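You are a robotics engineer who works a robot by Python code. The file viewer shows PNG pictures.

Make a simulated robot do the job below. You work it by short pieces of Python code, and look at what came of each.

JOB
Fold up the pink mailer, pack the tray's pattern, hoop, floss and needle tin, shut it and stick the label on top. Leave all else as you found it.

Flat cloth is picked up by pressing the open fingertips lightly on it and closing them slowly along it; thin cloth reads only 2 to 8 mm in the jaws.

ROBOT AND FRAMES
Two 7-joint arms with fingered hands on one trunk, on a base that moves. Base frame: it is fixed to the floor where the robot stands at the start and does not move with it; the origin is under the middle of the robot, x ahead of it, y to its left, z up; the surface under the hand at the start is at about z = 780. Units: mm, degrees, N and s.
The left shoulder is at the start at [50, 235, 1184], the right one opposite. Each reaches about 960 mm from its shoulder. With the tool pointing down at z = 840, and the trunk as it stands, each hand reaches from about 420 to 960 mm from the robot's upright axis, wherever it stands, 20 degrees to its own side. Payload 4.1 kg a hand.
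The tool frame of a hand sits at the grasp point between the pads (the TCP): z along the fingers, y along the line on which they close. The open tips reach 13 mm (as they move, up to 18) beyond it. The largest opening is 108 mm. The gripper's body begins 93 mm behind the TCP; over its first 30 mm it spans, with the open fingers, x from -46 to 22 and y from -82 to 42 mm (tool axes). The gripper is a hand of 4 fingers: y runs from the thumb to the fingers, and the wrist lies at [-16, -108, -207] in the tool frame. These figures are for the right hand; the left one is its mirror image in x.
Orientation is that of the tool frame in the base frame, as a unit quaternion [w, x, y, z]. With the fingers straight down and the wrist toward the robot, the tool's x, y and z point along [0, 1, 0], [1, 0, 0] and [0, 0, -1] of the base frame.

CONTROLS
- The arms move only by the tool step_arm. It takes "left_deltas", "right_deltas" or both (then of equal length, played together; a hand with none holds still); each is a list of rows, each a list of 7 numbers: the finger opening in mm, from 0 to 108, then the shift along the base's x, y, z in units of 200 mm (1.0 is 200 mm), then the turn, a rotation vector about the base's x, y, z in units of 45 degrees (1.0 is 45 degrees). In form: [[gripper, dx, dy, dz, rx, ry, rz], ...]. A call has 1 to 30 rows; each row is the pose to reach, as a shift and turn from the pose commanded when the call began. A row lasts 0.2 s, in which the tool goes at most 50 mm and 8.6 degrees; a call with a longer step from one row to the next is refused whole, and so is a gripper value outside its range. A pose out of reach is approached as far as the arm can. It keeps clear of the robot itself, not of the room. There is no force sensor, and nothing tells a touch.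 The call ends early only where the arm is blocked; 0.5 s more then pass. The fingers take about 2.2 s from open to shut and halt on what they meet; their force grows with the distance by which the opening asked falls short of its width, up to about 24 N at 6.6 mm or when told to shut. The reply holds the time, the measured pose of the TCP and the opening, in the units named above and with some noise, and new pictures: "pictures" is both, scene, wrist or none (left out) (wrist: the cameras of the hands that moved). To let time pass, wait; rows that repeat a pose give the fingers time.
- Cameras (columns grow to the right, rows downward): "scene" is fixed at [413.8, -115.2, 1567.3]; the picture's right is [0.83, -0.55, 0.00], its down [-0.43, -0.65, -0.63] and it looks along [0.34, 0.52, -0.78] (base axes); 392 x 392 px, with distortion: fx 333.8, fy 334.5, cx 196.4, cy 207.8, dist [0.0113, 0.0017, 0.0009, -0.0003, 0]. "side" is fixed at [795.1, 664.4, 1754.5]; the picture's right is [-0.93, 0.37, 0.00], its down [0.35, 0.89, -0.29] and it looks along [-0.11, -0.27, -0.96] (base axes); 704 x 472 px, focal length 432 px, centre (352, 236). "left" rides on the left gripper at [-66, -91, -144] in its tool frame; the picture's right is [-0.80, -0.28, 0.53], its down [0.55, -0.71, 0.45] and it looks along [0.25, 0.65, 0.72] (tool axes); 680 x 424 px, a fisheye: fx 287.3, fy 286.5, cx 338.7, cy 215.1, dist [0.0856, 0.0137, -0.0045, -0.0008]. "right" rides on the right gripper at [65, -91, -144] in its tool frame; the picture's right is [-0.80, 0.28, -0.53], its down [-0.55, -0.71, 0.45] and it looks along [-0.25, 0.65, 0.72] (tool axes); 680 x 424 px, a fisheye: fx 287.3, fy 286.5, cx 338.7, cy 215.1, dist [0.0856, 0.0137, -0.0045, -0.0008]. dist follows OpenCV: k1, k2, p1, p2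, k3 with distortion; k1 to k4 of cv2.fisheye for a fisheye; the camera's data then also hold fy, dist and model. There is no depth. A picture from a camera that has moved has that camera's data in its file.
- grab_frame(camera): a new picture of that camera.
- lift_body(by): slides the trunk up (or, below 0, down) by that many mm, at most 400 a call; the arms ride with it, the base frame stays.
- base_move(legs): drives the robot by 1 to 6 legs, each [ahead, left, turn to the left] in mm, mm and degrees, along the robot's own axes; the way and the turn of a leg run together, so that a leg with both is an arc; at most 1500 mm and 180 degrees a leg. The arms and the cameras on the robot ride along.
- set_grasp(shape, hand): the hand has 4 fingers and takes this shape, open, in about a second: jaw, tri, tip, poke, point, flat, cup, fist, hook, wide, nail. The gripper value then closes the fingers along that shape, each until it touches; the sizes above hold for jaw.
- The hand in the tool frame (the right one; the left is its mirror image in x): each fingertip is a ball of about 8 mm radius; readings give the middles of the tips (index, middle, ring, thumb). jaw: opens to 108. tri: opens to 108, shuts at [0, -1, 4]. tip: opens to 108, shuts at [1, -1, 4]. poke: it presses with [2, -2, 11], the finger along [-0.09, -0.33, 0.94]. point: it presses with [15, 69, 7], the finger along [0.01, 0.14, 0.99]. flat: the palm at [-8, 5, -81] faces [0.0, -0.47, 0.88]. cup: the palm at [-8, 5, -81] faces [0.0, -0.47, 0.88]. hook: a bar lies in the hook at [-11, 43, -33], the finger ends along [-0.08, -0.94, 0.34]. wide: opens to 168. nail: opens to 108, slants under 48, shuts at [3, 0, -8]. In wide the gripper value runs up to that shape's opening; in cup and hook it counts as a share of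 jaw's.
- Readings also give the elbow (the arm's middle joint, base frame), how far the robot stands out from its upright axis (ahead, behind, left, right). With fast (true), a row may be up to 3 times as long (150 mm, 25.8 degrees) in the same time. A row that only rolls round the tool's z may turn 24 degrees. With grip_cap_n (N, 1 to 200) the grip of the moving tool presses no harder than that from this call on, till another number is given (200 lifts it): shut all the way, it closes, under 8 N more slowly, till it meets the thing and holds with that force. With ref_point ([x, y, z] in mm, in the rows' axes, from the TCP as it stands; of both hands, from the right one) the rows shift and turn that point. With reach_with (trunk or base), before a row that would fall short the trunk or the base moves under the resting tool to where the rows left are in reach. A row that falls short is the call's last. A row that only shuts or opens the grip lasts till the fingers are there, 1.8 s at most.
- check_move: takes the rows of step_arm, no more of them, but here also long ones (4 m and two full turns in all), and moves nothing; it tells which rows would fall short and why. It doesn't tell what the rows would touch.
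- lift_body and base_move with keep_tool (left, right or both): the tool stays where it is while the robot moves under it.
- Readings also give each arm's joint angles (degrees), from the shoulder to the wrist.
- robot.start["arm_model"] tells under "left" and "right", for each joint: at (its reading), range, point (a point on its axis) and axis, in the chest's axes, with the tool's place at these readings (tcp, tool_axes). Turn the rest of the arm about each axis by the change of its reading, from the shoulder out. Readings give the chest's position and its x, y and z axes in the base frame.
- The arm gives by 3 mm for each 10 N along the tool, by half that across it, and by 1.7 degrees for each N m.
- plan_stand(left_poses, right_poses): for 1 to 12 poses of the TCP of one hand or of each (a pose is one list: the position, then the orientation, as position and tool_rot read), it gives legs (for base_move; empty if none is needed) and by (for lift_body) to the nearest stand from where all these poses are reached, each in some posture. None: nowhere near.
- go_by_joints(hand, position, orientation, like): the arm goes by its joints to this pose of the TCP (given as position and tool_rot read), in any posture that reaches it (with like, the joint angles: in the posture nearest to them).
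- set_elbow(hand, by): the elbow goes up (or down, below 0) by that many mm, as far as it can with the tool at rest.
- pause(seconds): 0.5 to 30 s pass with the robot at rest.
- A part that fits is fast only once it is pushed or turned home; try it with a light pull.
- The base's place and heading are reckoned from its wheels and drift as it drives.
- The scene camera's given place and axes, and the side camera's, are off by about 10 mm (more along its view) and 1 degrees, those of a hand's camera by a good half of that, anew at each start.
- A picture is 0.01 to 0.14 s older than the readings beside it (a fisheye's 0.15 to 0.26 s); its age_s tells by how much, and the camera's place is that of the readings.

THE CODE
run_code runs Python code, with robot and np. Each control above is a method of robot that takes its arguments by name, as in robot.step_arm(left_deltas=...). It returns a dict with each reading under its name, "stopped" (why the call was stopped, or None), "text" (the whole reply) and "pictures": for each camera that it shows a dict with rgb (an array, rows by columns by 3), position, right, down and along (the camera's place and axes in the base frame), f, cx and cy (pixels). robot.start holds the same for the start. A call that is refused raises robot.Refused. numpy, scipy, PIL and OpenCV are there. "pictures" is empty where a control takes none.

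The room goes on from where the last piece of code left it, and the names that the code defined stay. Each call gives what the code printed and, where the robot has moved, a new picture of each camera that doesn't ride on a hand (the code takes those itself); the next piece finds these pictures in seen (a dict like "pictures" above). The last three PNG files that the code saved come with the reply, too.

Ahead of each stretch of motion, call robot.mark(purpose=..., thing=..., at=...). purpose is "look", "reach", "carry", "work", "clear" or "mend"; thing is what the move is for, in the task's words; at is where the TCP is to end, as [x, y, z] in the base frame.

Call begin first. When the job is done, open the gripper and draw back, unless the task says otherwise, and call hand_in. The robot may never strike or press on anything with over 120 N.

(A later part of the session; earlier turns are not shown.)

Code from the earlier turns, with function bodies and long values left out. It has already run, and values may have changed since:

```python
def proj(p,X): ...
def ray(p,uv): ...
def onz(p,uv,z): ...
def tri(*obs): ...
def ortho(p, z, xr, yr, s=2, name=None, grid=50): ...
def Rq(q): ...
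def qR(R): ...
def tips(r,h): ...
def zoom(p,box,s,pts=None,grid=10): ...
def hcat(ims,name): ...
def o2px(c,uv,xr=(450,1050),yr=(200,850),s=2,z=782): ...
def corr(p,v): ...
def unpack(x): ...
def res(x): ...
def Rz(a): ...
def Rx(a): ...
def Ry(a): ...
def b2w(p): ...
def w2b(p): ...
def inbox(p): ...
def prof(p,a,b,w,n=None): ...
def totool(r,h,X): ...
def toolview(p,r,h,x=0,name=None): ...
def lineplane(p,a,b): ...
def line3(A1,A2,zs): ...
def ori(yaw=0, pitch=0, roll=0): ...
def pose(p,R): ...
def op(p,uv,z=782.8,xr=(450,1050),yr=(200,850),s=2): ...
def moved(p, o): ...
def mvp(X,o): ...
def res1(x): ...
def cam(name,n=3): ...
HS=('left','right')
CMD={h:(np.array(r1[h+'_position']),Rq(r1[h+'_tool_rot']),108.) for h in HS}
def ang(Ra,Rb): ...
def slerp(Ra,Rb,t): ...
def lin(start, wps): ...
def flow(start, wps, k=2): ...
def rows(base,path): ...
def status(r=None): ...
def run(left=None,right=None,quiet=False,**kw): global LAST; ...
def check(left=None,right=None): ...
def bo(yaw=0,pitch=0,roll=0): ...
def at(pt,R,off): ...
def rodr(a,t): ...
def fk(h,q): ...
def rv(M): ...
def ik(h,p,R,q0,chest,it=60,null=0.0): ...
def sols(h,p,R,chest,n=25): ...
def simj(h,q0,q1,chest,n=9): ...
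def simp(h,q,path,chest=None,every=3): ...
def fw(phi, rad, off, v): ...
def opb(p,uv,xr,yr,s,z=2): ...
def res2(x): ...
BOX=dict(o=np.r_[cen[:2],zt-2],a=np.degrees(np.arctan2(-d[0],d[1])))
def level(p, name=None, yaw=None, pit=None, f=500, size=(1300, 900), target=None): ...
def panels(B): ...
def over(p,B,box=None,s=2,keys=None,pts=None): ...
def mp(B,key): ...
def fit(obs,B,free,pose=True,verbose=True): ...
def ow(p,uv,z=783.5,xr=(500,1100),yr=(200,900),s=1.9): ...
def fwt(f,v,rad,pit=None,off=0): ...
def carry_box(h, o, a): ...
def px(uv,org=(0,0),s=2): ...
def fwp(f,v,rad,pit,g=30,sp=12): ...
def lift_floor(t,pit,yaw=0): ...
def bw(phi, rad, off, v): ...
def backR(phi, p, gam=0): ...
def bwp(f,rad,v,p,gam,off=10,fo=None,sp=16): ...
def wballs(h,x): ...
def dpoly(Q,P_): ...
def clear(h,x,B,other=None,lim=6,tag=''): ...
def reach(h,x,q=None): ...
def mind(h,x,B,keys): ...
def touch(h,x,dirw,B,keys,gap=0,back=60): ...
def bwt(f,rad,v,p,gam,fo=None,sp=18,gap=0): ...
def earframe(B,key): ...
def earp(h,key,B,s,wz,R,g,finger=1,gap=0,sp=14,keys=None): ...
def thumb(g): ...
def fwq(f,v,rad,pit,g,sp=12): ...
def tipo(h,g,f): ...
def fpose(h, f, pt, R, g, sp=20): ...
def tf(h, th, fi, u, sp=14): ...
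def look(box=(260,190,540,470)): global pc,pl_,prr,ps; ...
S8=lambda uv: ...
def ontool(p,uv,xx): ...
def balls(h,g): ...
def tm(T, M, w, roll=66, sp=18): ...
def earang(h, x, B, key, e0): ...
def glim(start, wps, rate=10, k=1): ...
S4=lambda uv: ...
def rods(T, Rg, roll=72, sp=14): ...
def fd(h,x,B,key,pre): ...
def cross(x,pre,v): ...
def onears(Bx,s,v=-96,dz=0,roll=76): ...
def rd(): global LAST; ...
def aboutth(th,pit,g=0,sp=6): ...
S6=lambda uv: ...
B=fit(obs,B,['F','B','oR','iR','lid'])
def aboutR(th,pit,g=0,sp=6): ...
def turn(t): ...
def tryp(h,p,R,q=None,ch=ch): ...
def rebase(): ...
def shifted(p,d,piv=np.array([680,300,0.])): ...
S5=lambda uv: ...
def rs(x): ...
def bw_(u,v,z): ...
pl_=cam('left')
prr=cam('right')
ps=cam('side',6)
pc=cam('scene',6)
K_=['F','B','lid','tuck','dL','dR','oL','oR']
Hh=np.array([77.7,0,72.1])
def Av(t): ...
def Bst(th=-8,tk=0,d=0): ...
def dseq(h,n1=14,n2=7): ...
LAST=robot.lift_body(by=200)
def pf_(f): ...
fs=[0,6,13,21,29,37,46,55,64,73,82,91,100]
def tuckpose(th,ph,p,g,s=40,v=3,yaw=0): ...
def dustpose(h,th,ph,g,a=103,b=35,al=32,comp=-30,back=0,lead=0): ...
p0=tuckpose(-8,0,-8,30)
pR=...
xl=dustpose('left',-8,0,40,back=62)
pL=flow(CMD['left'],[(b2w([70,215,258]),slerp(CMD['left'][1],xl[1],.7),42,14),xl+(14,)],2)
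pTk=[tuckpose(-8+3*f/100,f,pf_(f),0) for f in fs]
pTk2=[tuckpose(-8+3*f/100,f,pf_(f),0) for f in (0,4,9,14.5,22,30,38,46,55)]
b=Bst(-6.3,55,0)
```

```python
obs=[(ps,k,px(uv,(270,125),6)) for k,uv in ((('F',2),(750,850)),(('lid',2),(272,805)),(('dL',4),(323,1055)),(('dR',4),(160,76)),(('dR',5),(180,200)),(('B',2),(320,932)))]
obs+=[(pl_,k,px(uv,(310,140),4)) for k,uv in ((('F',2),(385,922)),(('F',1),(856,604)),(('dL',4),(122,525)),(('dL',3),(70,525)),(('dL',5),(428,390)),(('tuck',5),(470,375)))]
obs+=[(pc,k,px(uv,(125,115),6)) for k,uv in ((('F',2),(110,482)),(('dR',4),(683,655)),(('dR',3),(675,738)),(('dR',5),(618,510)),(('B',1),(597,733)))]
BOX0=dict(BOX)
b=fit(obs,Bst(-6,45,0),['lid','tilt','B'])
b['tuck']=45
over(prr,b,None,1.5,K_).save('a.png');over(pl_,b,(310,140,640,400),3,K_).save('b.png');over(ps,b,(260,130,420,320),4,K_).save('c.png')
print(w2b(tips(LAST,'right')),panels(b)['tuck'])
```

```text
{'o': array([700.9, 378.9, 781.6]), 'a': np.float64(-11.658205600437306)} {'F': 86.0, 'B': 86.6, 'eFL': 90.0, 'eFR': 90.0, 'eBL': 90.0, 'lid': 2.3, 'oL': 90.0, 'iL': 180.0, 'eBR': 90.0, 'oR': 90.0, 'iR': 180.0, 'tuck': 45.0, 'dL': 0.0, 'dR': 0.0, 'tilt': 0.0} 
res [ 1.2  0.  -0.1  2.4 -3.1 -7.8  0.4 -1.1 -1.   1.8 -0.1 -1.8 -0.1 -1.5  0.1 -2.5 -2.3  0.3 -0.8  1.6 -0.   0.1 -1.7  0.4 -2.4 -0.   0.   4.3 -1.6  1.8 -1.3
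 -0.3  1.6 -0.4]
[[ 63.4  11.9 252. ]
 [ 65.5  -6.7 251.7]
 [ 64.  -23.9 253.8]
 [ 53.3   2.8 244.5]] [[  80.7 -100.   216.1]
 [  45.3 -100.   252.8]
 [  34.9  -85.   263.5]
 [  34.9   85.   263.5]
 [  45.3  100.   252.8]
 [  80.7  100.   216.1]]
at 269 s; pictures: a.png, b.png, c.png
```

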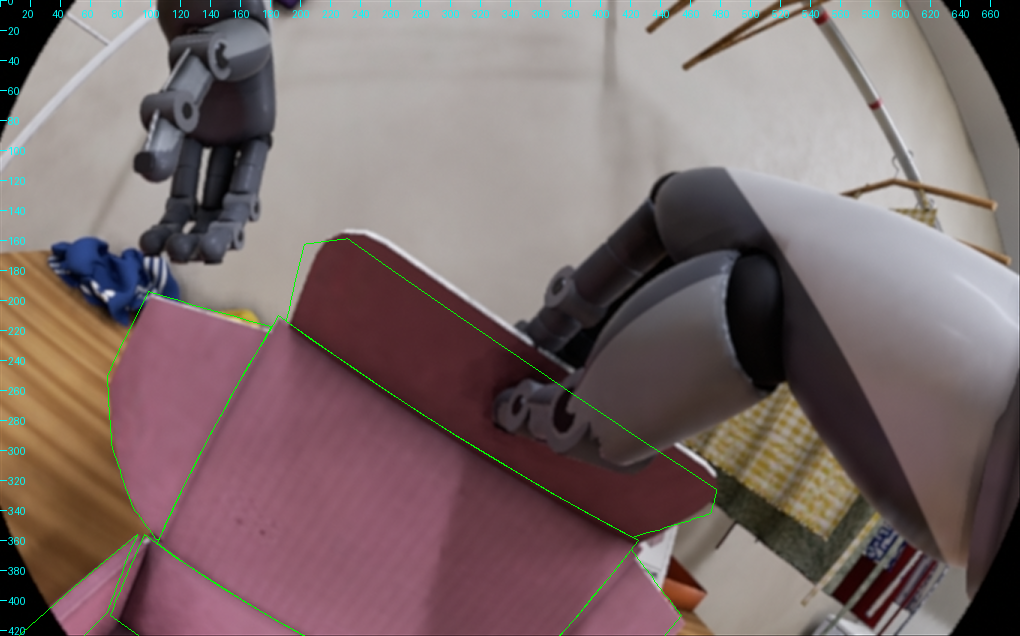

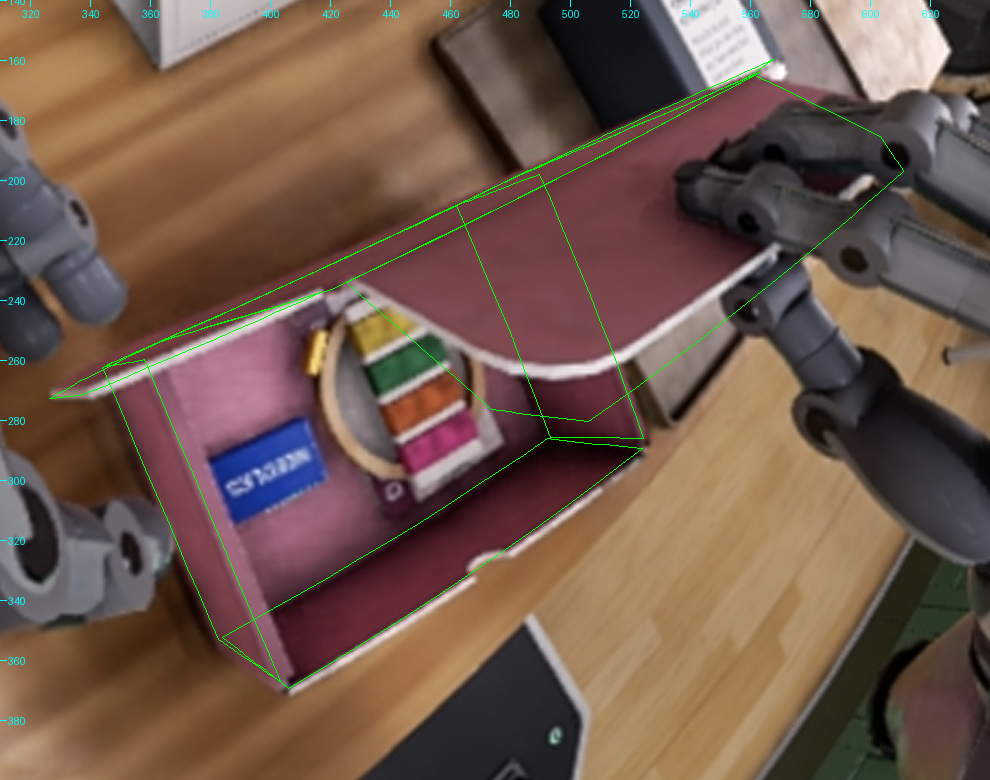

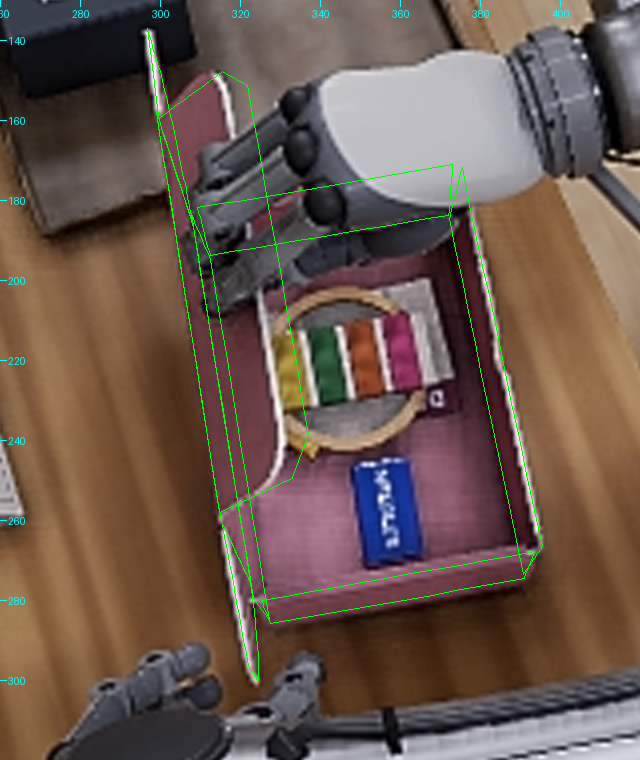

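```python
B=dict(b);B.pop('tilt');B['B']=87
Rc=CMD['right'][1];ax=Rz(BOX['a'])@np.array([0,-1.,0])
def tk2(f,th=-2,g=0):
    dp=np.interp(f,[37,60,100],[0,11,31]);R=rodr(ax,np.radians(dp))@Rc
    off=np.interp(f,[37,70,100],[-7,-5,-4])
    return (b2w(Hh+144*Av(th)+39*Av(th+f)+[0,2.5,off])-3.5*R[:,2],R,g)
print(tk2(36,-1)[0],CMD['right'][0])
pT=[tk2(f) for f in (44,52,60,68,76,84,92,100)]
for f,x in zip((44,52,60,68,76,84,92,100),pT): clear('right',x,Bst(-2,f,0),CMD['left'],5,str(f))
run(right=pT)
look();b=Bst(-2,100,0)
over(prr,b,None,1.5,K_).save('a.png');over(pl_,b,(310,140,640,400),3,K_).save('b.png');over(ps,b,(260,130,420,320),4,K_).save('c.png')
print(w2b(tips(LAST,'right')))
```

```text
[ 755.5  369.9 1025. ] [ 758.   368.7 1025.6]
44 tuck:itip -6
52 tuck:itip -7
60 tuck:itip -7
68 tuck:itip -7
76 tuck:itip -7
84 tuck:itip -6
92 tuck:itip -6
100 tuck:itip -6
left pos [ 815.7  533.8 1012.3] box [ 81.1 174.9 230.7] err [ 1.2 -1.2  2.2] rot [ 0.1 -0.2  0. ] gap 40.9 q [79, 32, -59, 30, 109, -87, 10]
right pos [740.1 372.6 994.2] box [ 39.7   1.7 212.6] err [-1.1 -0.3  5.3] rot [-0.1 -0.8  0.2] gap 0.0 q [64, 16, -106, 76, -44, -105, 120]
[[ 44.2  12.3 216.3]
 [ 45.2  -8.2 217.5]
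 [ 42.7 -26.  217.7]
 [ 41.7   2.7 202.9]]
at 271 s; pictures: scene, side, a.png, b.png, c.png
```

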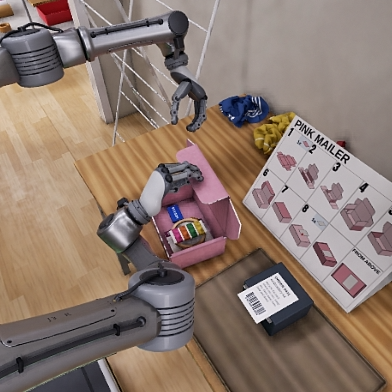

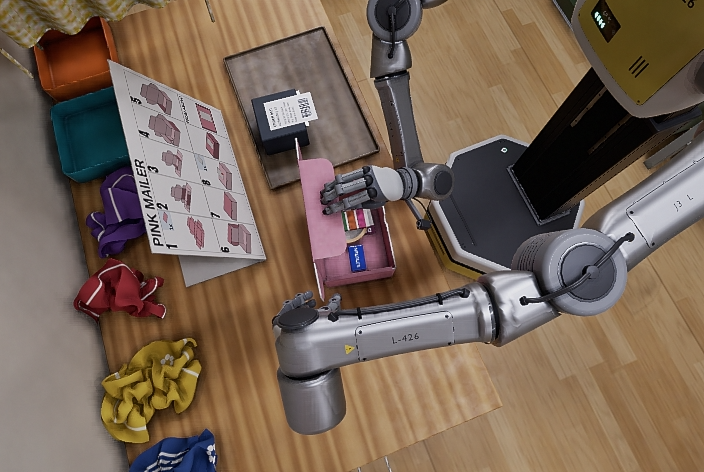

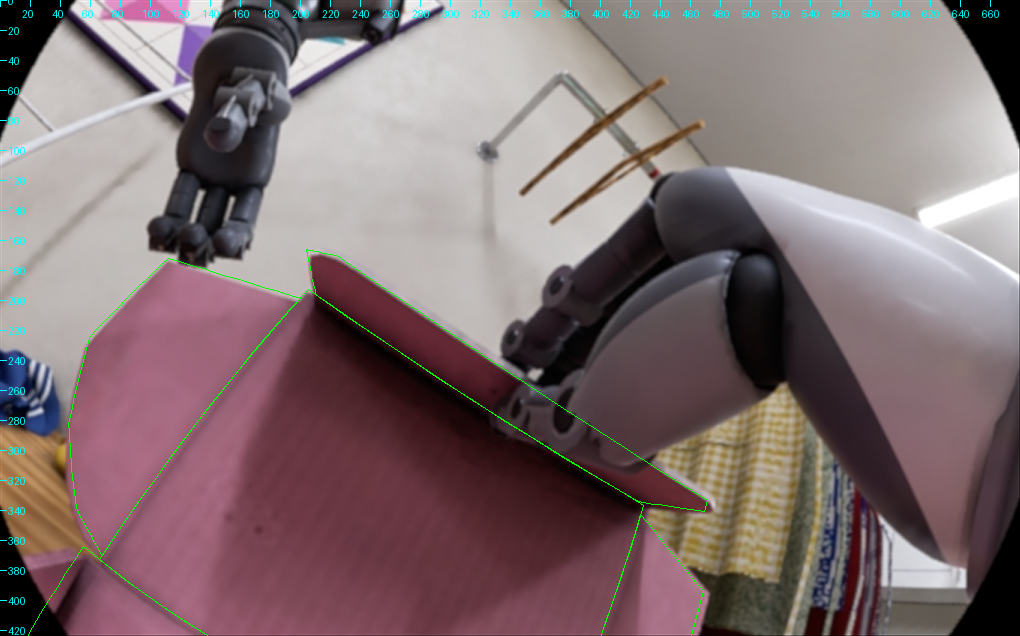

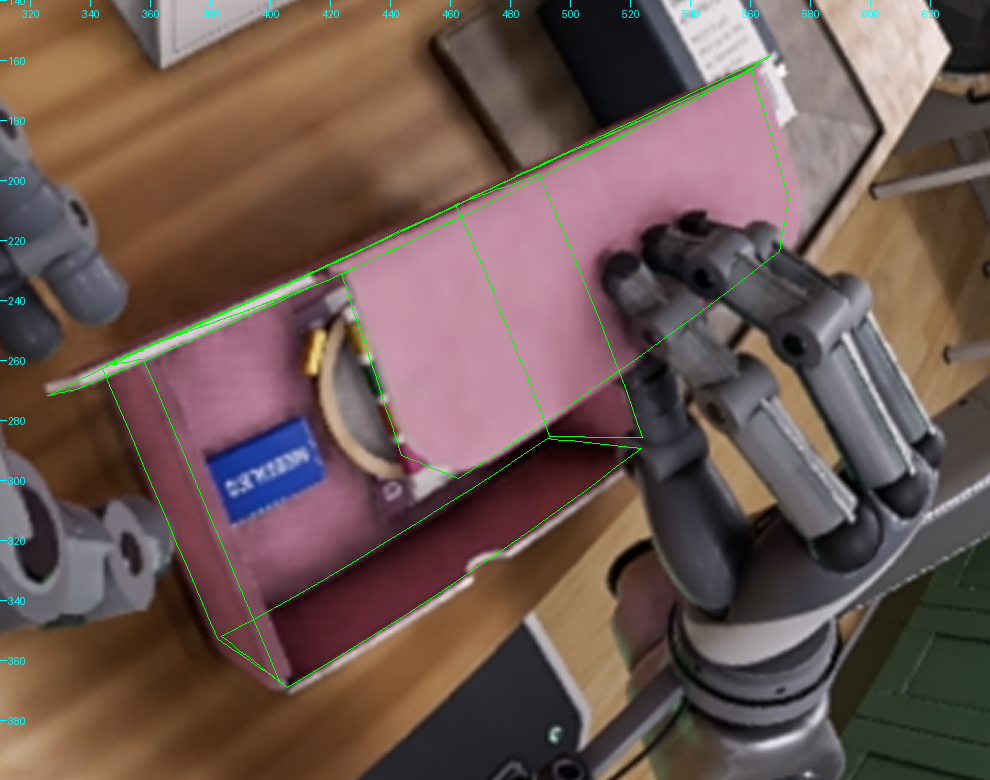

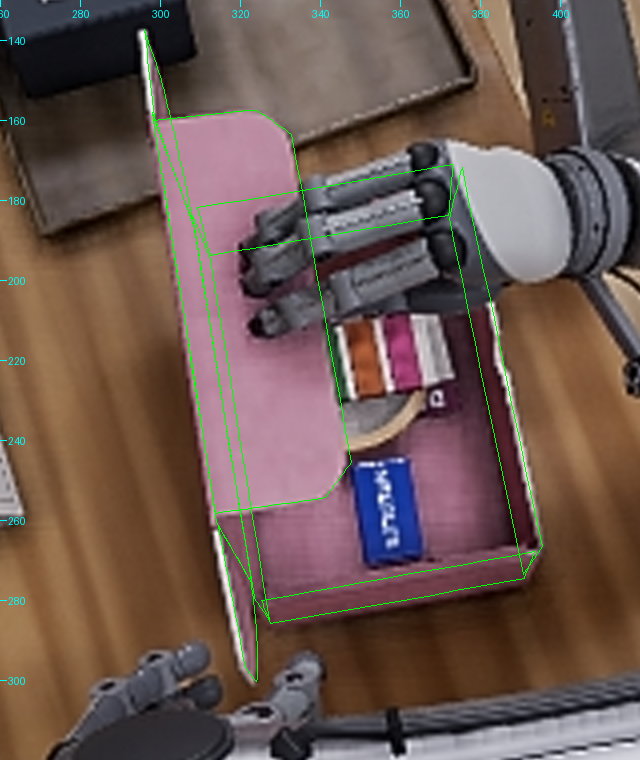

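```python
s=CMD['right']
w1=(b2w([39,2,223]),bo(3,66),40,4)
xr=dustpose('right',-2,0,40,back=62);xl=dustpose('left',-2,0,40,back=62)
pR=glim(s,[w1,(b2w([5,-5,252]),bo(2,52),46,16)],10,1)
pR+=flow(pR[-1],[(b2w([0,-90,275]),bo(0,15,15),46,22),(b2w([55,-175,265]),slerp(bo(0,15,15),xr[1],.75),44,22),xr+(16,)],2)
pL=[CMD['left']]*(len(pR)-4)+lin(CMD['left'],[xl+(3,)])[:0]+[(CMD['left'][0]+(xl[0]-CMD['left'][0])*t,slerp(CMD['left'][1],xl[1],t),40) for t in(.25,.5,.75,1)]
for i,x in enumerate(pR): clear('right',x,Bst(-2,58,0),pL[i],8,str(np.round(w2b(x[0]))))
print(w2b(xl[0]),w2b(CMD['left'][0]))
check(left=pL,right=pR)
simp('right',np.array(LAST['right_joint angles']),pR)
```

```text
[ 40.   2. 211.] tuck:m1 -10
[ 40.   2. 215.] tuck:i1 -10
[ 39.   2. 219.] tuck:itip -9
[ 36.   1. 224.] tuck:itip -1
[ 28.  -0. 233.] tuck:itip 2
[ 16.  -3. 242.] tuck:itip 5
[  5.  -5. 252.] 
[  4. -22. 257.] 
[  3. -39. 261.] 
[  2. -56. 266.] 
[  2. -73. 270.] 
[  4. -90. 273.] 
[  12. -107.  273.] 
[  22. -124.  271.] 
[  33. -141.  269.] 
[  44. -157.  266.] 
[  55. -168.  261.] 
[  65. -174.  253.] 
[  75. -174.  242.] 
[  85. -174.  230.] 
[ 85.  174.  230.1] [ 79.7 175.9 228.5]
20 rows: every row is in reach
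left fingertips at the last pose, as now bent (base frame): [[836.0, 512.0, 1002.0], [839.0, 526.0, 992.0], [844.0, 541.0, 985.0], [795.0, 544.0, 1022.0]]
right fingertips at the last pose, as now bent (base frame): [[754.0, 202.0, 1012.0], [751.0, 184.0, 1003.0], [747.0, 168.0, 997.0], [741.0, 192.0, 1015.0]]
0 [57, 16, -94, 77, -51, -97, 113] e0.000 mg 18 elbow [ 460.6   70.5 1047.7]
3 [44, 13, -71, 83, -59, -85, 97] e0.000 mg 30 elbow [408.9  72.5 985.1]
6 [36, 6, -58, 96, -52, -84, 74] e0.000 mg 29 elbow [368.6 105.8 949.6]
9 [32, 2, -41, 111, -31, -91, 57] e0.000 mg 24 elbow [349.7 123.7 937.3]
12 [36, 3, -23, 118, -4, -105, 51] e0.000 mg 10 elbow [377.1 115.7 956.8]
15 [41, 21, -15, 111, 38, -104, 60] e0.000 mg 11 elbow [ 415.3    2.7 1007.2]
18 [48, 37, -26, 96, 68, -88, 61] e0.000 mg 27 elbow [ 430.8  -82.2 1081.1]
19 [51, 39, -29, 90, 74, -84, 58] e0.000 mg 31 elbow [ 438.6  -85.1 1097.4]
at 271 s; pictures: scene, side
```

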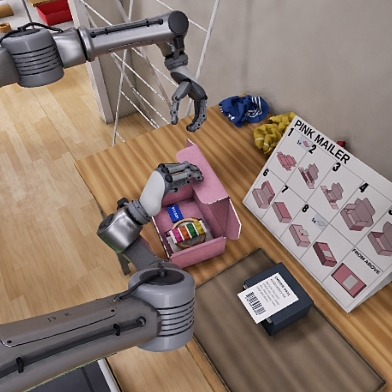

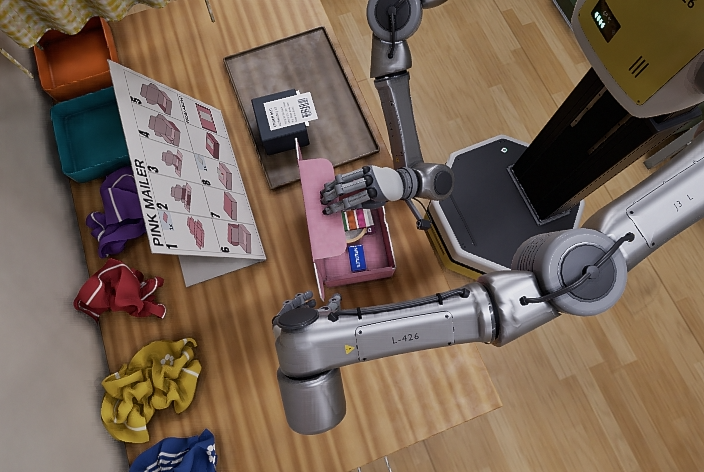

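```python
s=CMD['right'];s2=(s[0],s[1],24)
pR=[s2]+glim(s2,[(b2w([39,2,225]),bo(3,66),44,6),(b2w([5,-5,254]),bo(2,52),46,16)],10,1)
pR+=flow(pR[-1],[(b2w([0,-90,275]),bo(0,15,15),46,26),(b2w([55,-175,265]),slerp(bo(0,15,15),xr[1],.75),44,24),xr+(16,)],2)
robot.mark(purpose='reach',thing='dust flaps of the mailer',at=dustpose('right',-2,0,0)[0].round().tolist())
run(right=pR)
look();b=Bst(-2,58,0)
over(prr,b,None,1.5,K_).save('a.png');over(pl_,b,(310,140,640,400),3,K_).save('b.png');over(ps,b,(260,130,420,320),4,K_).save('c.png')
```

```text
left pos [ 817.1  533.5 1013. ] box [ 82.6 174.9 231.4] err [ 2.6 -1.5  2.9] rot [ 0.  -0.1  0.1] gap 40.9 q [79, 32, -59, 30, 109, -87, 10]
right pos [ 748.5  189.5 1011.7] box [  84.9 -175.9  230.1] err [-0.5 -1.9  0. ] rot [ 0.3 -0.2  0. ] gap 39.7 q [53, 43, -36, 91, 79, -79, 59]
at 277 s; pictures: scene, side, a.png, b.png, c.png
```

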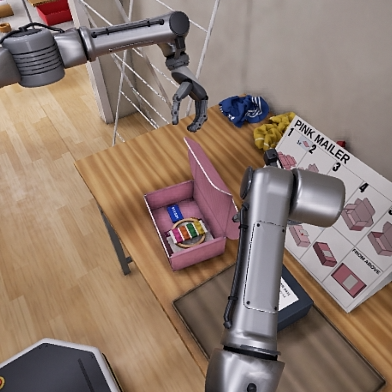

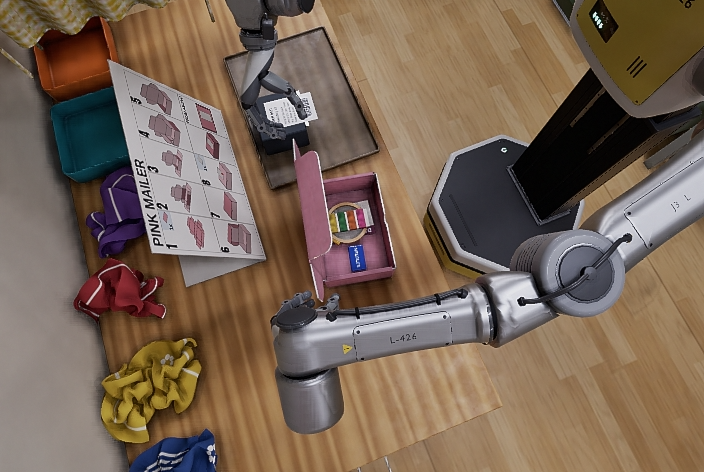

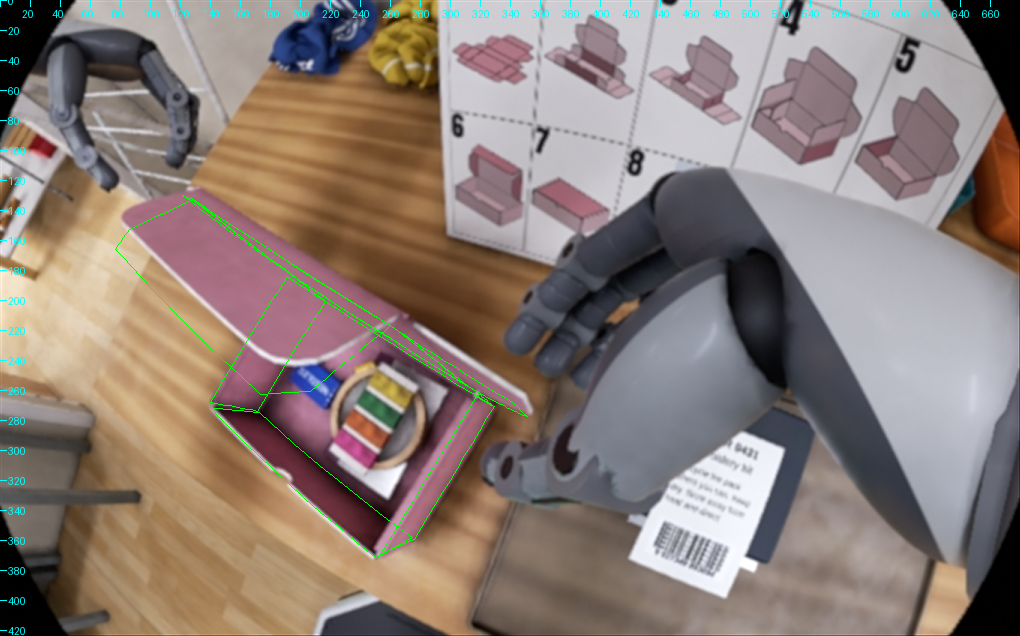

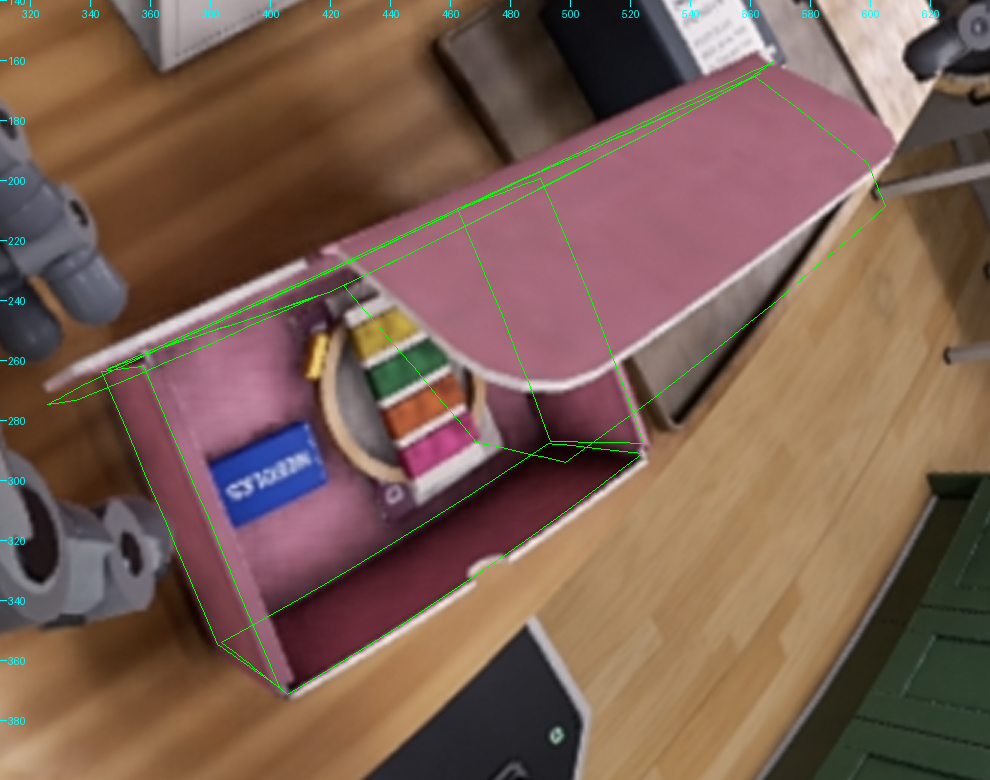

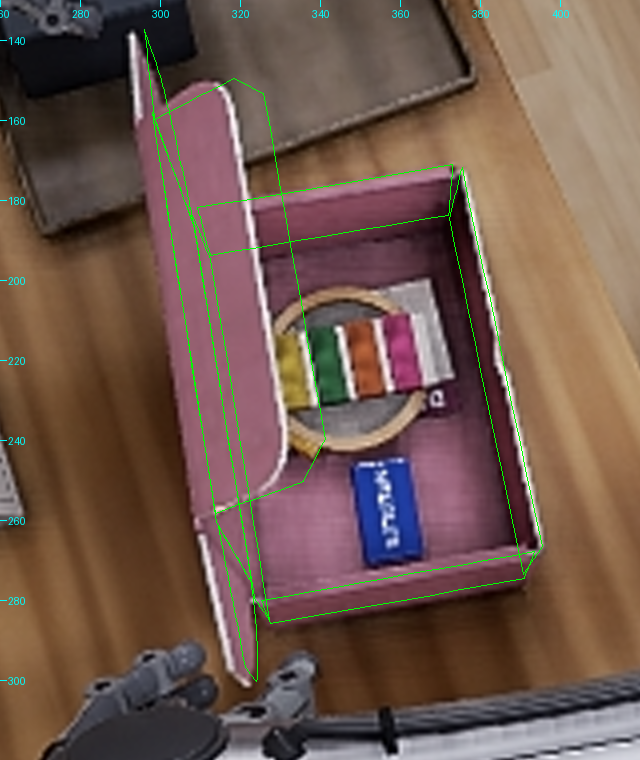

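```python
obs=[(ps,k,px(uv,(260,130),4)) for k,uv in ((('F',2),(540,550)),(('F',1),(462,172)),(('lid',2),(196,520)),(('dL',4),(233,672)),(('dL',3),(247,685)),(('dR',4),(132,33)),(('dR',5),(140,120)),(('B',2),(252,602)))]
obs+=[(pl_,k,px(uv,(310,140),3)) for k,uv in ((('F',2),(290,694)),(('F',1),(645,460)),(('dL',4),(75,368)),(('dL',3),(45,388)),(('dL',5),(305,263)),(('tuck',5),(335,247)))]
obs+=[(prr,k,px(uv,(0,0),1.5)) for k,uv in ((('F',1),(374,557)),(('F',2),(213,410)),(('dR',4),(527,395)),(('dR',5),(413,322)),(('lid',1),(403,314)))]
b=fit(obs,Bst(-5,50,0),['lid','F'])
for t in (50,):
    b['tuck']=t
over(prr,b,(40,100,380,400),3,K_).save('a.png');over(pl_,b,(310,140,640,400),3,K_).save('b.png');over(ps,b,(260,130,420,320),4,K_).save('c.png')
```

```text
{'o': array([701.8, 378.7, 781.6]), 'a': np.float64(-11.908098764390497)} {'F': 84.8, 'B': 87.0, 'eFL': 90.0, 'eFR': 90.0, 'eBL': 90.0, 'lid': -2.1, 'oL': 90.0, 'iL': 180.0, 'eBR': 90.0, 'oR': 90.0, 'iR': 180.0, 'tuck': 50.0, 'dL': 0.0, 'dR': 0.0} 
res [ 1.3 -1.5  1.1 -2.2  0.4  2.5 -2.1 -1.3 -0.2 -1.1  0.1 -1.2 -0.8 -0.1 -0.4 -2.4 -1.5  0.3 -1.4 -2.4 -1.7  0.8 -0.7  0.3  0.   0.3 -1.4  1.3  1.   1.  -2.6
 -2.6 -1.6 -0.1 -0.6 -0.4  2.3  1.3]
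at 277 s; pictures: a.png, b.png, c.png
```

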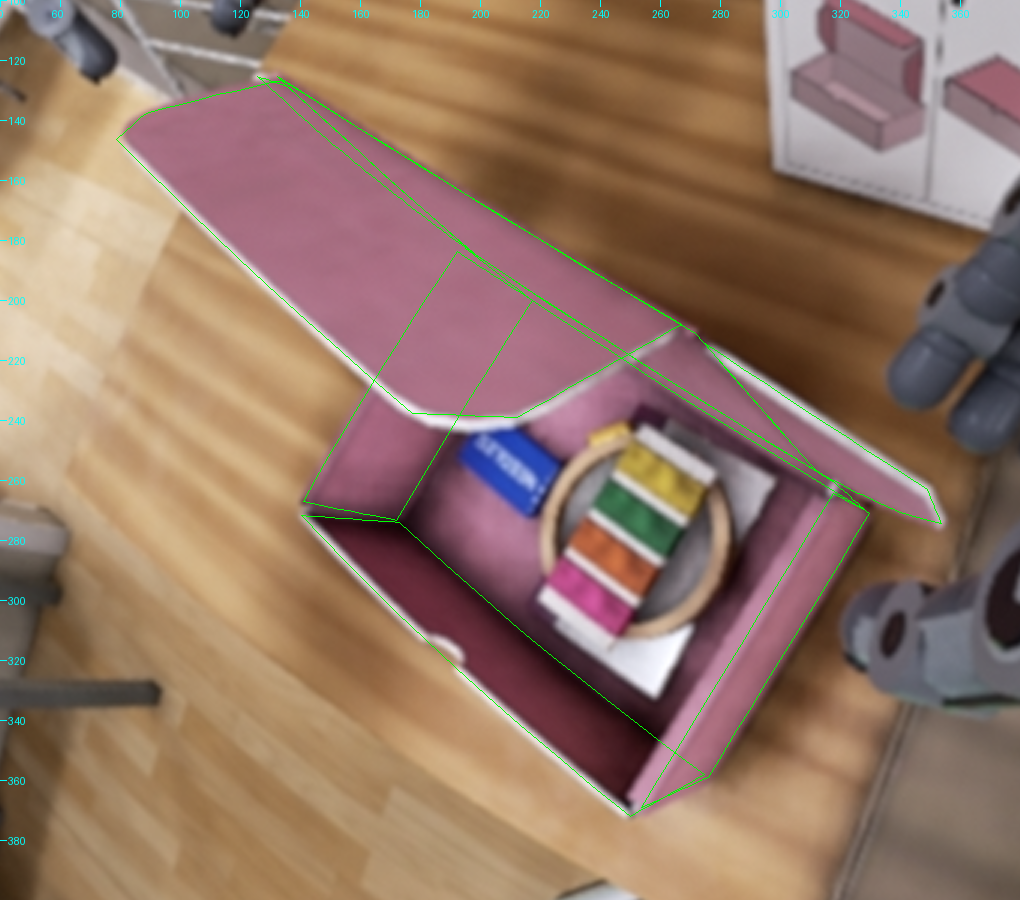

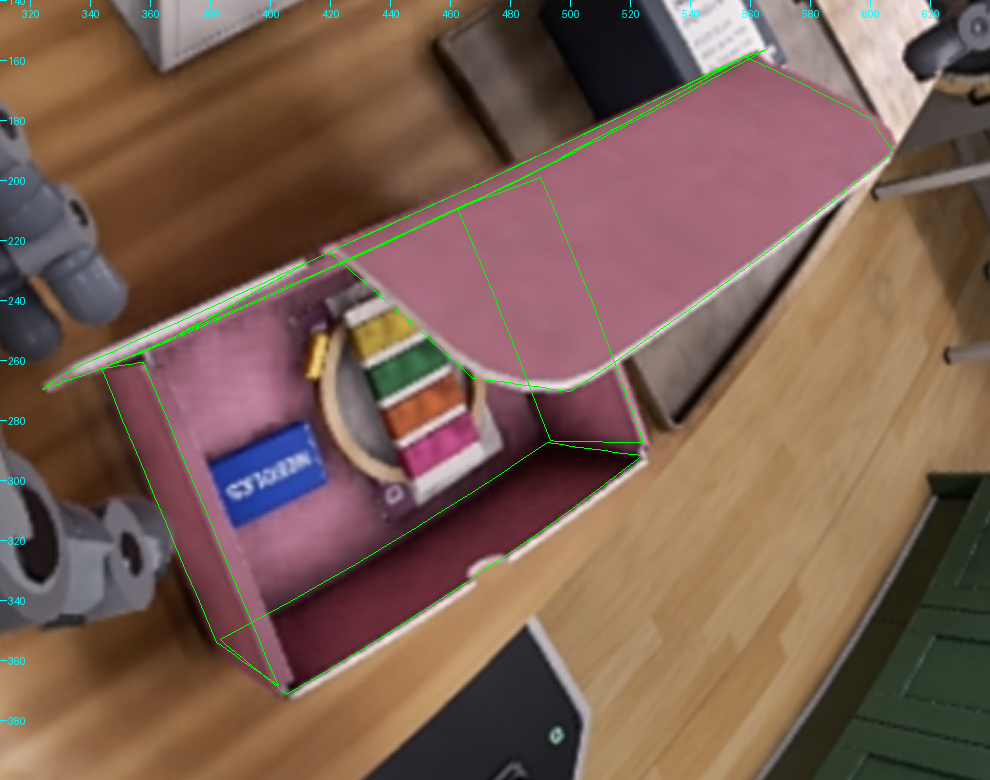

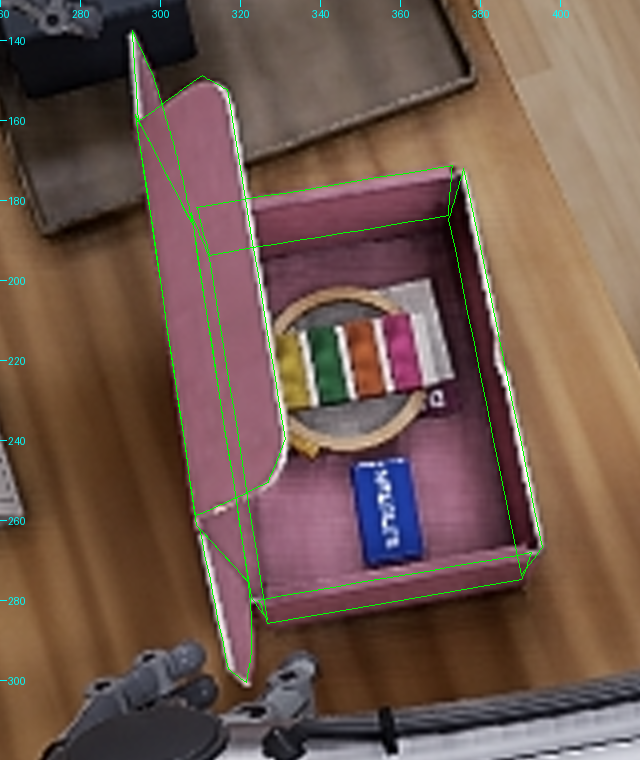

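```python
B=dict(b);B['F']=85
DP=dict(a=105,b=31,al=27)
def withbox(a,fn,o=None):
    old=dict(BOX);BOX['a']=a
    if o is not None: BOX['o']=np.array(o,float)
    try: return fn()
    finally: BOX.update(old)
a0=BOX['a'];a1=-3.
def dstate(f): t=f/98; return dict(th=-5+17*t**1.5,ph=f,comp=-30*t**2,lead=np.interp(f,[0,12,60,98],[0,6,4,0])),a0+(a1-a0)*t
def dfold(h,f,g=0):
    d,a=dstate(f);return withbox(a,lambda:dustpose(h,d['th'],f,g,comp=d['comp'],lead=d['lead'],**DP))
FS=[0,3.5,8,14,21,28,35,42,49,55,61,67,73,78.5,83.5,88.5,93.5,98]
SEQ={h:[dfold(h,f) for f in FS] for h in HS}
TS=[18,24,30,36,42,46]
for h in HS: SEQ[h]+=[withbox(a1,lambda:dustpose(h,t,98,0,comp=-30,**DP)) for t in TS]
for h in HS: print(h,np.round([ang(x[1],y[1]) for x,y in zip(SEQ[h],SEQ[h][1:])],1))
for i,f in enumerate(FS):
    if i%3==0 or i>14:
        d,a=dstate(f);withbox(a,lambda:clear('right',SEQ['right'][i],Bst(d['th'],50,f),SEQ['left'][i],8,'f%d'%f))
for i,t in enumerate(TS): withbox(a1,lambda:clear('right',SEQ['right'][len(FS)+i],Bst(t,50,98),SEQ['left'][len(FS)+i],8,'t%d'%t))
AP={h:flow(CMD[h],[dustpose(h,-5,0,34,back=32,comp=-8,**DP)+(12,),dustpose(h,-5,0,26,comp=0,**DP)+(11,)],1) for h in HS}
for h in HS:
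    for x in AP[h]: clear(h,x,Bst(-5,50,0),None,8,h)
    simp(h,np.array(LAST[h+'_joint angles']),AP[h]+SEQ[h],every=4)
check(left=AP['left']+SEQ['left'],right=AP['right']+SEQ['right'])
```

```text
left [5.6 7.1 8.3 7.  6.9 6.8 6.7 6.6 5.6 5.5 5.2 5.2 4.8 4.4 4.5 4.6 4.2 6.  6.  6.  6.  6.  4. ]
right [4.9 6.3 7.2 5.7 5.6 5.5 5.4 5.3 4.6 4.5 4.3 4.3 4.1 3.8 3.9 4.  3.7 6.  6.  6.  6.  6.  4. ]
f0 dR:rtip -1
f14 dR:rtip -4
f35 dR:rtip -3
f55 dR:rtip -3
f73 dR:mtip -2
f88 dR:mtip -2
f93 tuck:t0 7; dR:mtip -2
f98 tuck:t0 7; dR:mtip -3
t18 tuck:t0 7; dR:mtip -3
t24 tuck:t0 7; dR:itip -3
t30 tuck:t0 7; dR:mtip -3
t36 tuck:t0 7; dR:itip -3
t42 tuck:t0 7; dR:mtip -3
t46 tuck:t0 7; dR:mtip -3
left 
left 
left 
left 
left 
left 
0 [74, 41, -60, 53, 106, -75, 19] e0.000 mg 40 elbow [ 499.6  714.1 1222.7]
4 [63, 50, -62, 83, 83, -49, 39] e0.000 mg 61 elbow [ 455.1  782.4 1185.2]
8 [58, 51, -62, 94, 59, -48, 69] e0.000 mg 50 elbow [ 434.9  800.6 1163. ]
12 [51, 48, -58, 105, 32, -71, 107] e0.000 mg 39 elbow [ 419.3  795.5 1116.7]
16 [44, 39, -50, 109, 22, -91, 126] e0.000 mg 24 elbow [ 410.2  759.6 1058.5]
20 [34, 26, -37, 110, 8, -101, 132] e0.000 mg 14 elbow [376.2 694.8 979.5]
24 [21, 7, -24, 112, -14, -92, 125] e0.000 mg 23 elbow [295.  596.1 904.3]
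28 [0, -1, -22, 108, -38, -50, 131] e0.000 mg 22 elbow [157.  551.1 868.6]
29 [-3, -4, -19, 105, -43, -40, 133] e0.000 mg 19 elbow [138.9 534.2 868.9]
right 
right 
right 
right 
right 
right 
0 [52, 45, -40, 96, 72, -74, 66] e0.000 mg 41 elbow [ 436.1 -112.7 1119.8]
4 [49, 44, -51, 106, 43, -68, 86] e0.000 mg 38 elbow [ 423.4 -113.7 1097. ]
8 [48, 40, -53, 108, 29, -77, 101] e0.000 mg 36 elbow [ 423.5  -94.8 1075.3]
12 [47, 31, -54, 108, 17, -98, 121] e0.000 mg 17 elbow [ 433.2  -41.1 1045. ]
16 [41, 17, -45, 104, 3, -110, 128] e0.000 mg 5 elbow [412.3  35.1 989.5]
20 [31, -3, -28, 100, -21, -107, 122] e0.000 mg 8 elbow [346.7 149.5 935.3]
24 [21, -10, -26, 103, -33, -93, 128] e0.000 mg 13 elbow [282.1 182.7 908.2]
28 [3, -6, -33, 99, -57, -60, 149] e0.000 mg 17 elbow [174.2 153.4 873.5]
29 [1, -7, -32, 97, -63, -54, 155] e0.000 mg 16 elbow [158.9 154.6 872.2]
30 rows: every row is in reach
left fingertips at the last pose, as now bent (base frame): [[701.0, 503.0, 907.0], [697.0, 502.0, 890.0], [689.0, 502.0, 874.0], [674.0, 455.0, 911.0]]
right fingertips at the last pose, as now bent (base frame): [[691.0, 254.0, 907.0], [685.0, 256.0, 890.0], [677.0, 256.0, 874.0], [667.0, 304.0, 910.0]]
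at 277 s; pictures: scene, side
```

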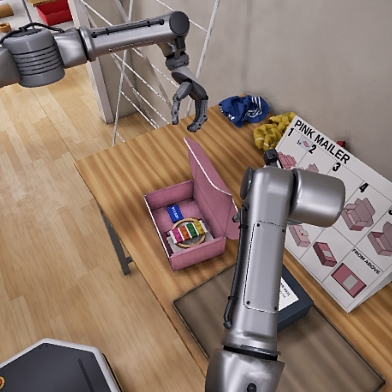

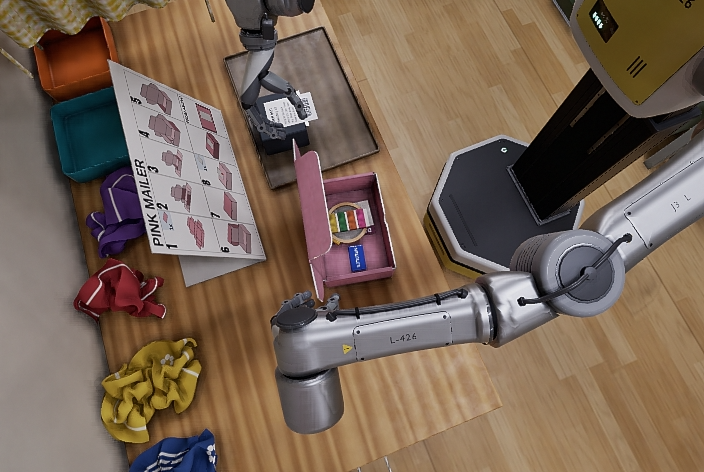

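```python
robot.mark(purpose='reach',thing='dust flaps of the mailer',at=AP['right'][-1][0].round().tolist())
run(left=AP['left'],right=AP['right'])
look();b=Bst(-5,50,0)
over(prr,b,None,1.5,K_).save('a.png');over(pl_,b,None,1.5,K_).save('b.png')
for h in HS: print(h,w2b(tips(LAST,h)))
```

```text
left pos [814.2 494.4 962.9] box [ 86.1 136.5 181.3] err [-1.1 -0.4  1.5] rot [0.  0.1 0.2] gap 25.4 q [65, 52, -68, 87, 79, -43, 46]
right pos [760.2 226.  964. ] box [  88.7 -137.3  182.4] err [ 1.5 -0.5  2.6] rot [ 0.1 -0.2  0.1] gap 27.3 q [45, 40, -46, 106, 36, -71, 84]
left [[106.8 127.6 180. ]
 [106.1 143.5 172.1]
 [105.7 161.6 166.4]
 [ 64.2 135.9 180.2]]
right [[ 109.6 -128.5  180.6]
 [ 108.7 -143.6  173.1]
 [ 109.2 -161.   168.2]
 [  67.  -136.5  181.3]]
at 279 s; pictures: scene, side, a.png, b.png
```

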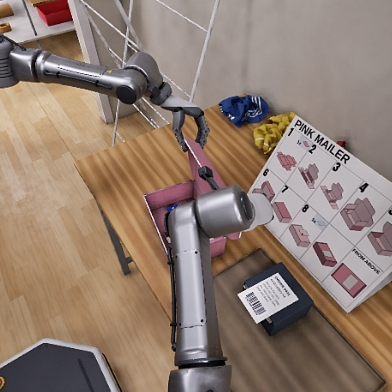

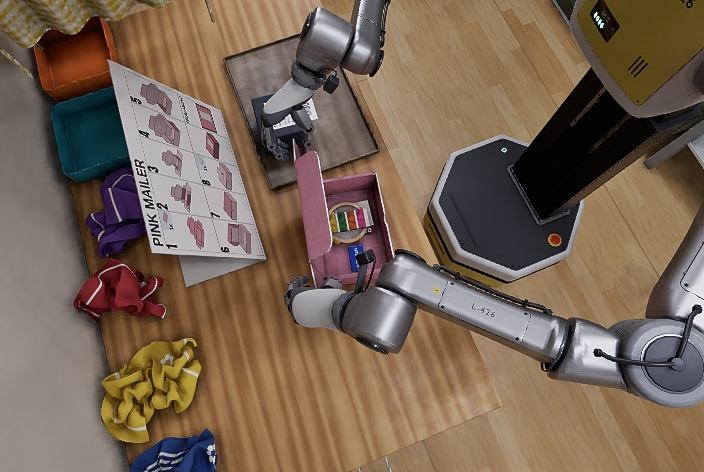

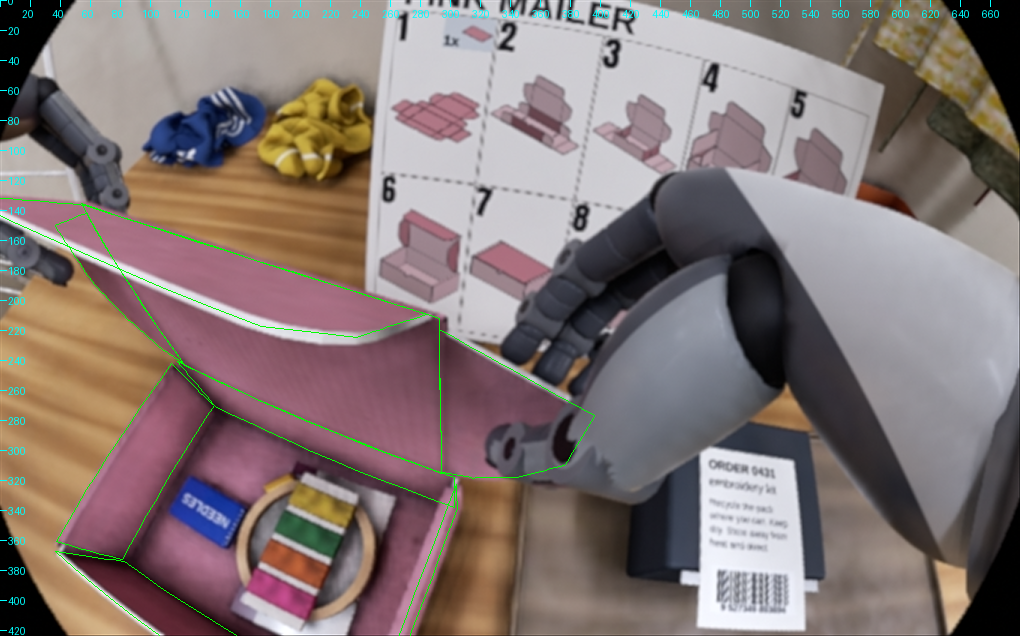

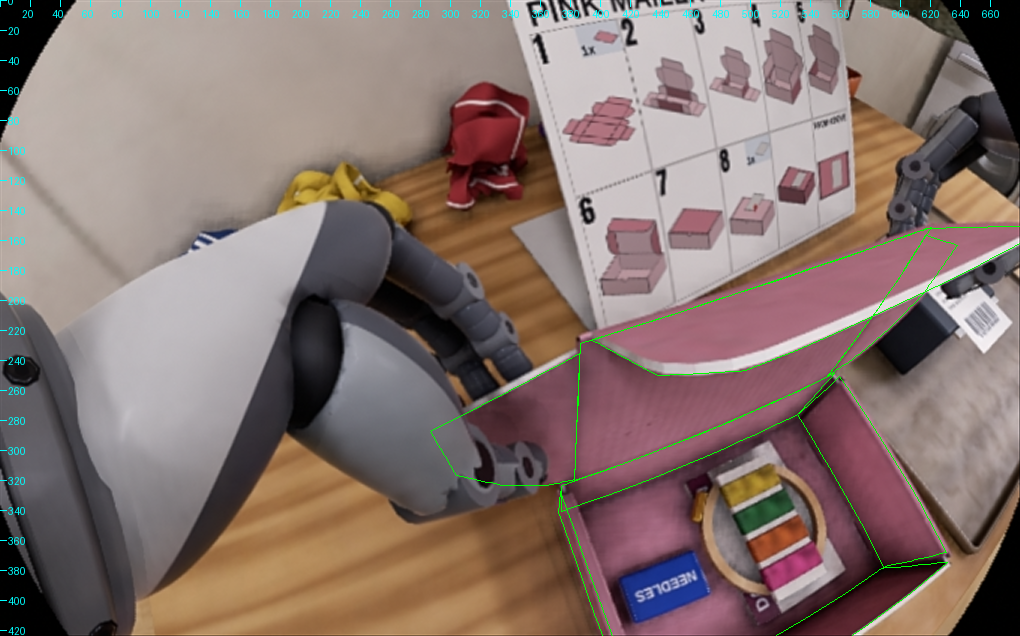

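```python
pLab1=prr
a1=-2.
def dstate(f): t=f/98; return dict(th=-5+17*t**1.5,ph=f,comp=-30*t**2.4,lead=np.interp(f,[0,12,60,98],[0,6,4,0])),a0+(a1-a0)*t
SEQ={h:[dfold(h,f) for f in FS] for h in HS}
for i,f in enumerate(FS):
    if i>10:
        d,a=dstate(f);withbox(a,lambda:clear('right',SEQ['right'][i],Bst(d['th'],50,f),SEQ['left'][i],5,'f%d'%f))
robot.mark(purpose='work',thing='dust flaps of the mailer',at=SEQ['right'][-1][0].round().tolist())
run(left=SEQ['left'][:9],right=SEQ['right'][:9],grip_cap_n=18)
look();d,a=dstate(49);BOX['a']=a;b=Bst(d['th'],50,49)
over(prr,b,None,1.5,K_).save('a.png');over(pl_,b,None,1.5,K_).save('b.png');over(ps,b,(260,130,420,320),4,K_).save('c.png')
for h in HS: print(h,w2b(tips(LAST,h)))
```

```text
f67 dR:rtip -2
f73 dR:mtip -2
f78 dR:mtip -2
f83 dR:mtip -2
f88 dR:mtip -2
f93 dR:mtip -2
f98 dR:mtip -3
left pos [765.8 498.5 963.9] box [ 37.9 130.5 182.3] err [-2.2  0.9  2.5] rot [ 0.2 -0.1  0.1] gap 0.0 q [54, 48, -64, 110, 27, -81, 128]
right pos [737.8 247.  964.6] box [  62.4 -121.4  183. ] err [ 0.3 -0.3  3.2] rot [-0.1 -0.  -0. ] gap 0.2 q [44, 23, -49, 106, 8, -107, 124]
left [[ 59.6 124.  183.7]
 [ 47.9 134.5 174.3]
 [ 34.3 146.8 170.4]
 [ 45.8 118.8 180.6]]
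right [[  61.  -124.4  183.9]
 [  48.9 -134.7  174.9]
 [  36.1 -144.2  170.3]
 [  47.9 -117.9  181.9]]
at 283 s; pictures: scene, side, a.png, b.png, c.png
```

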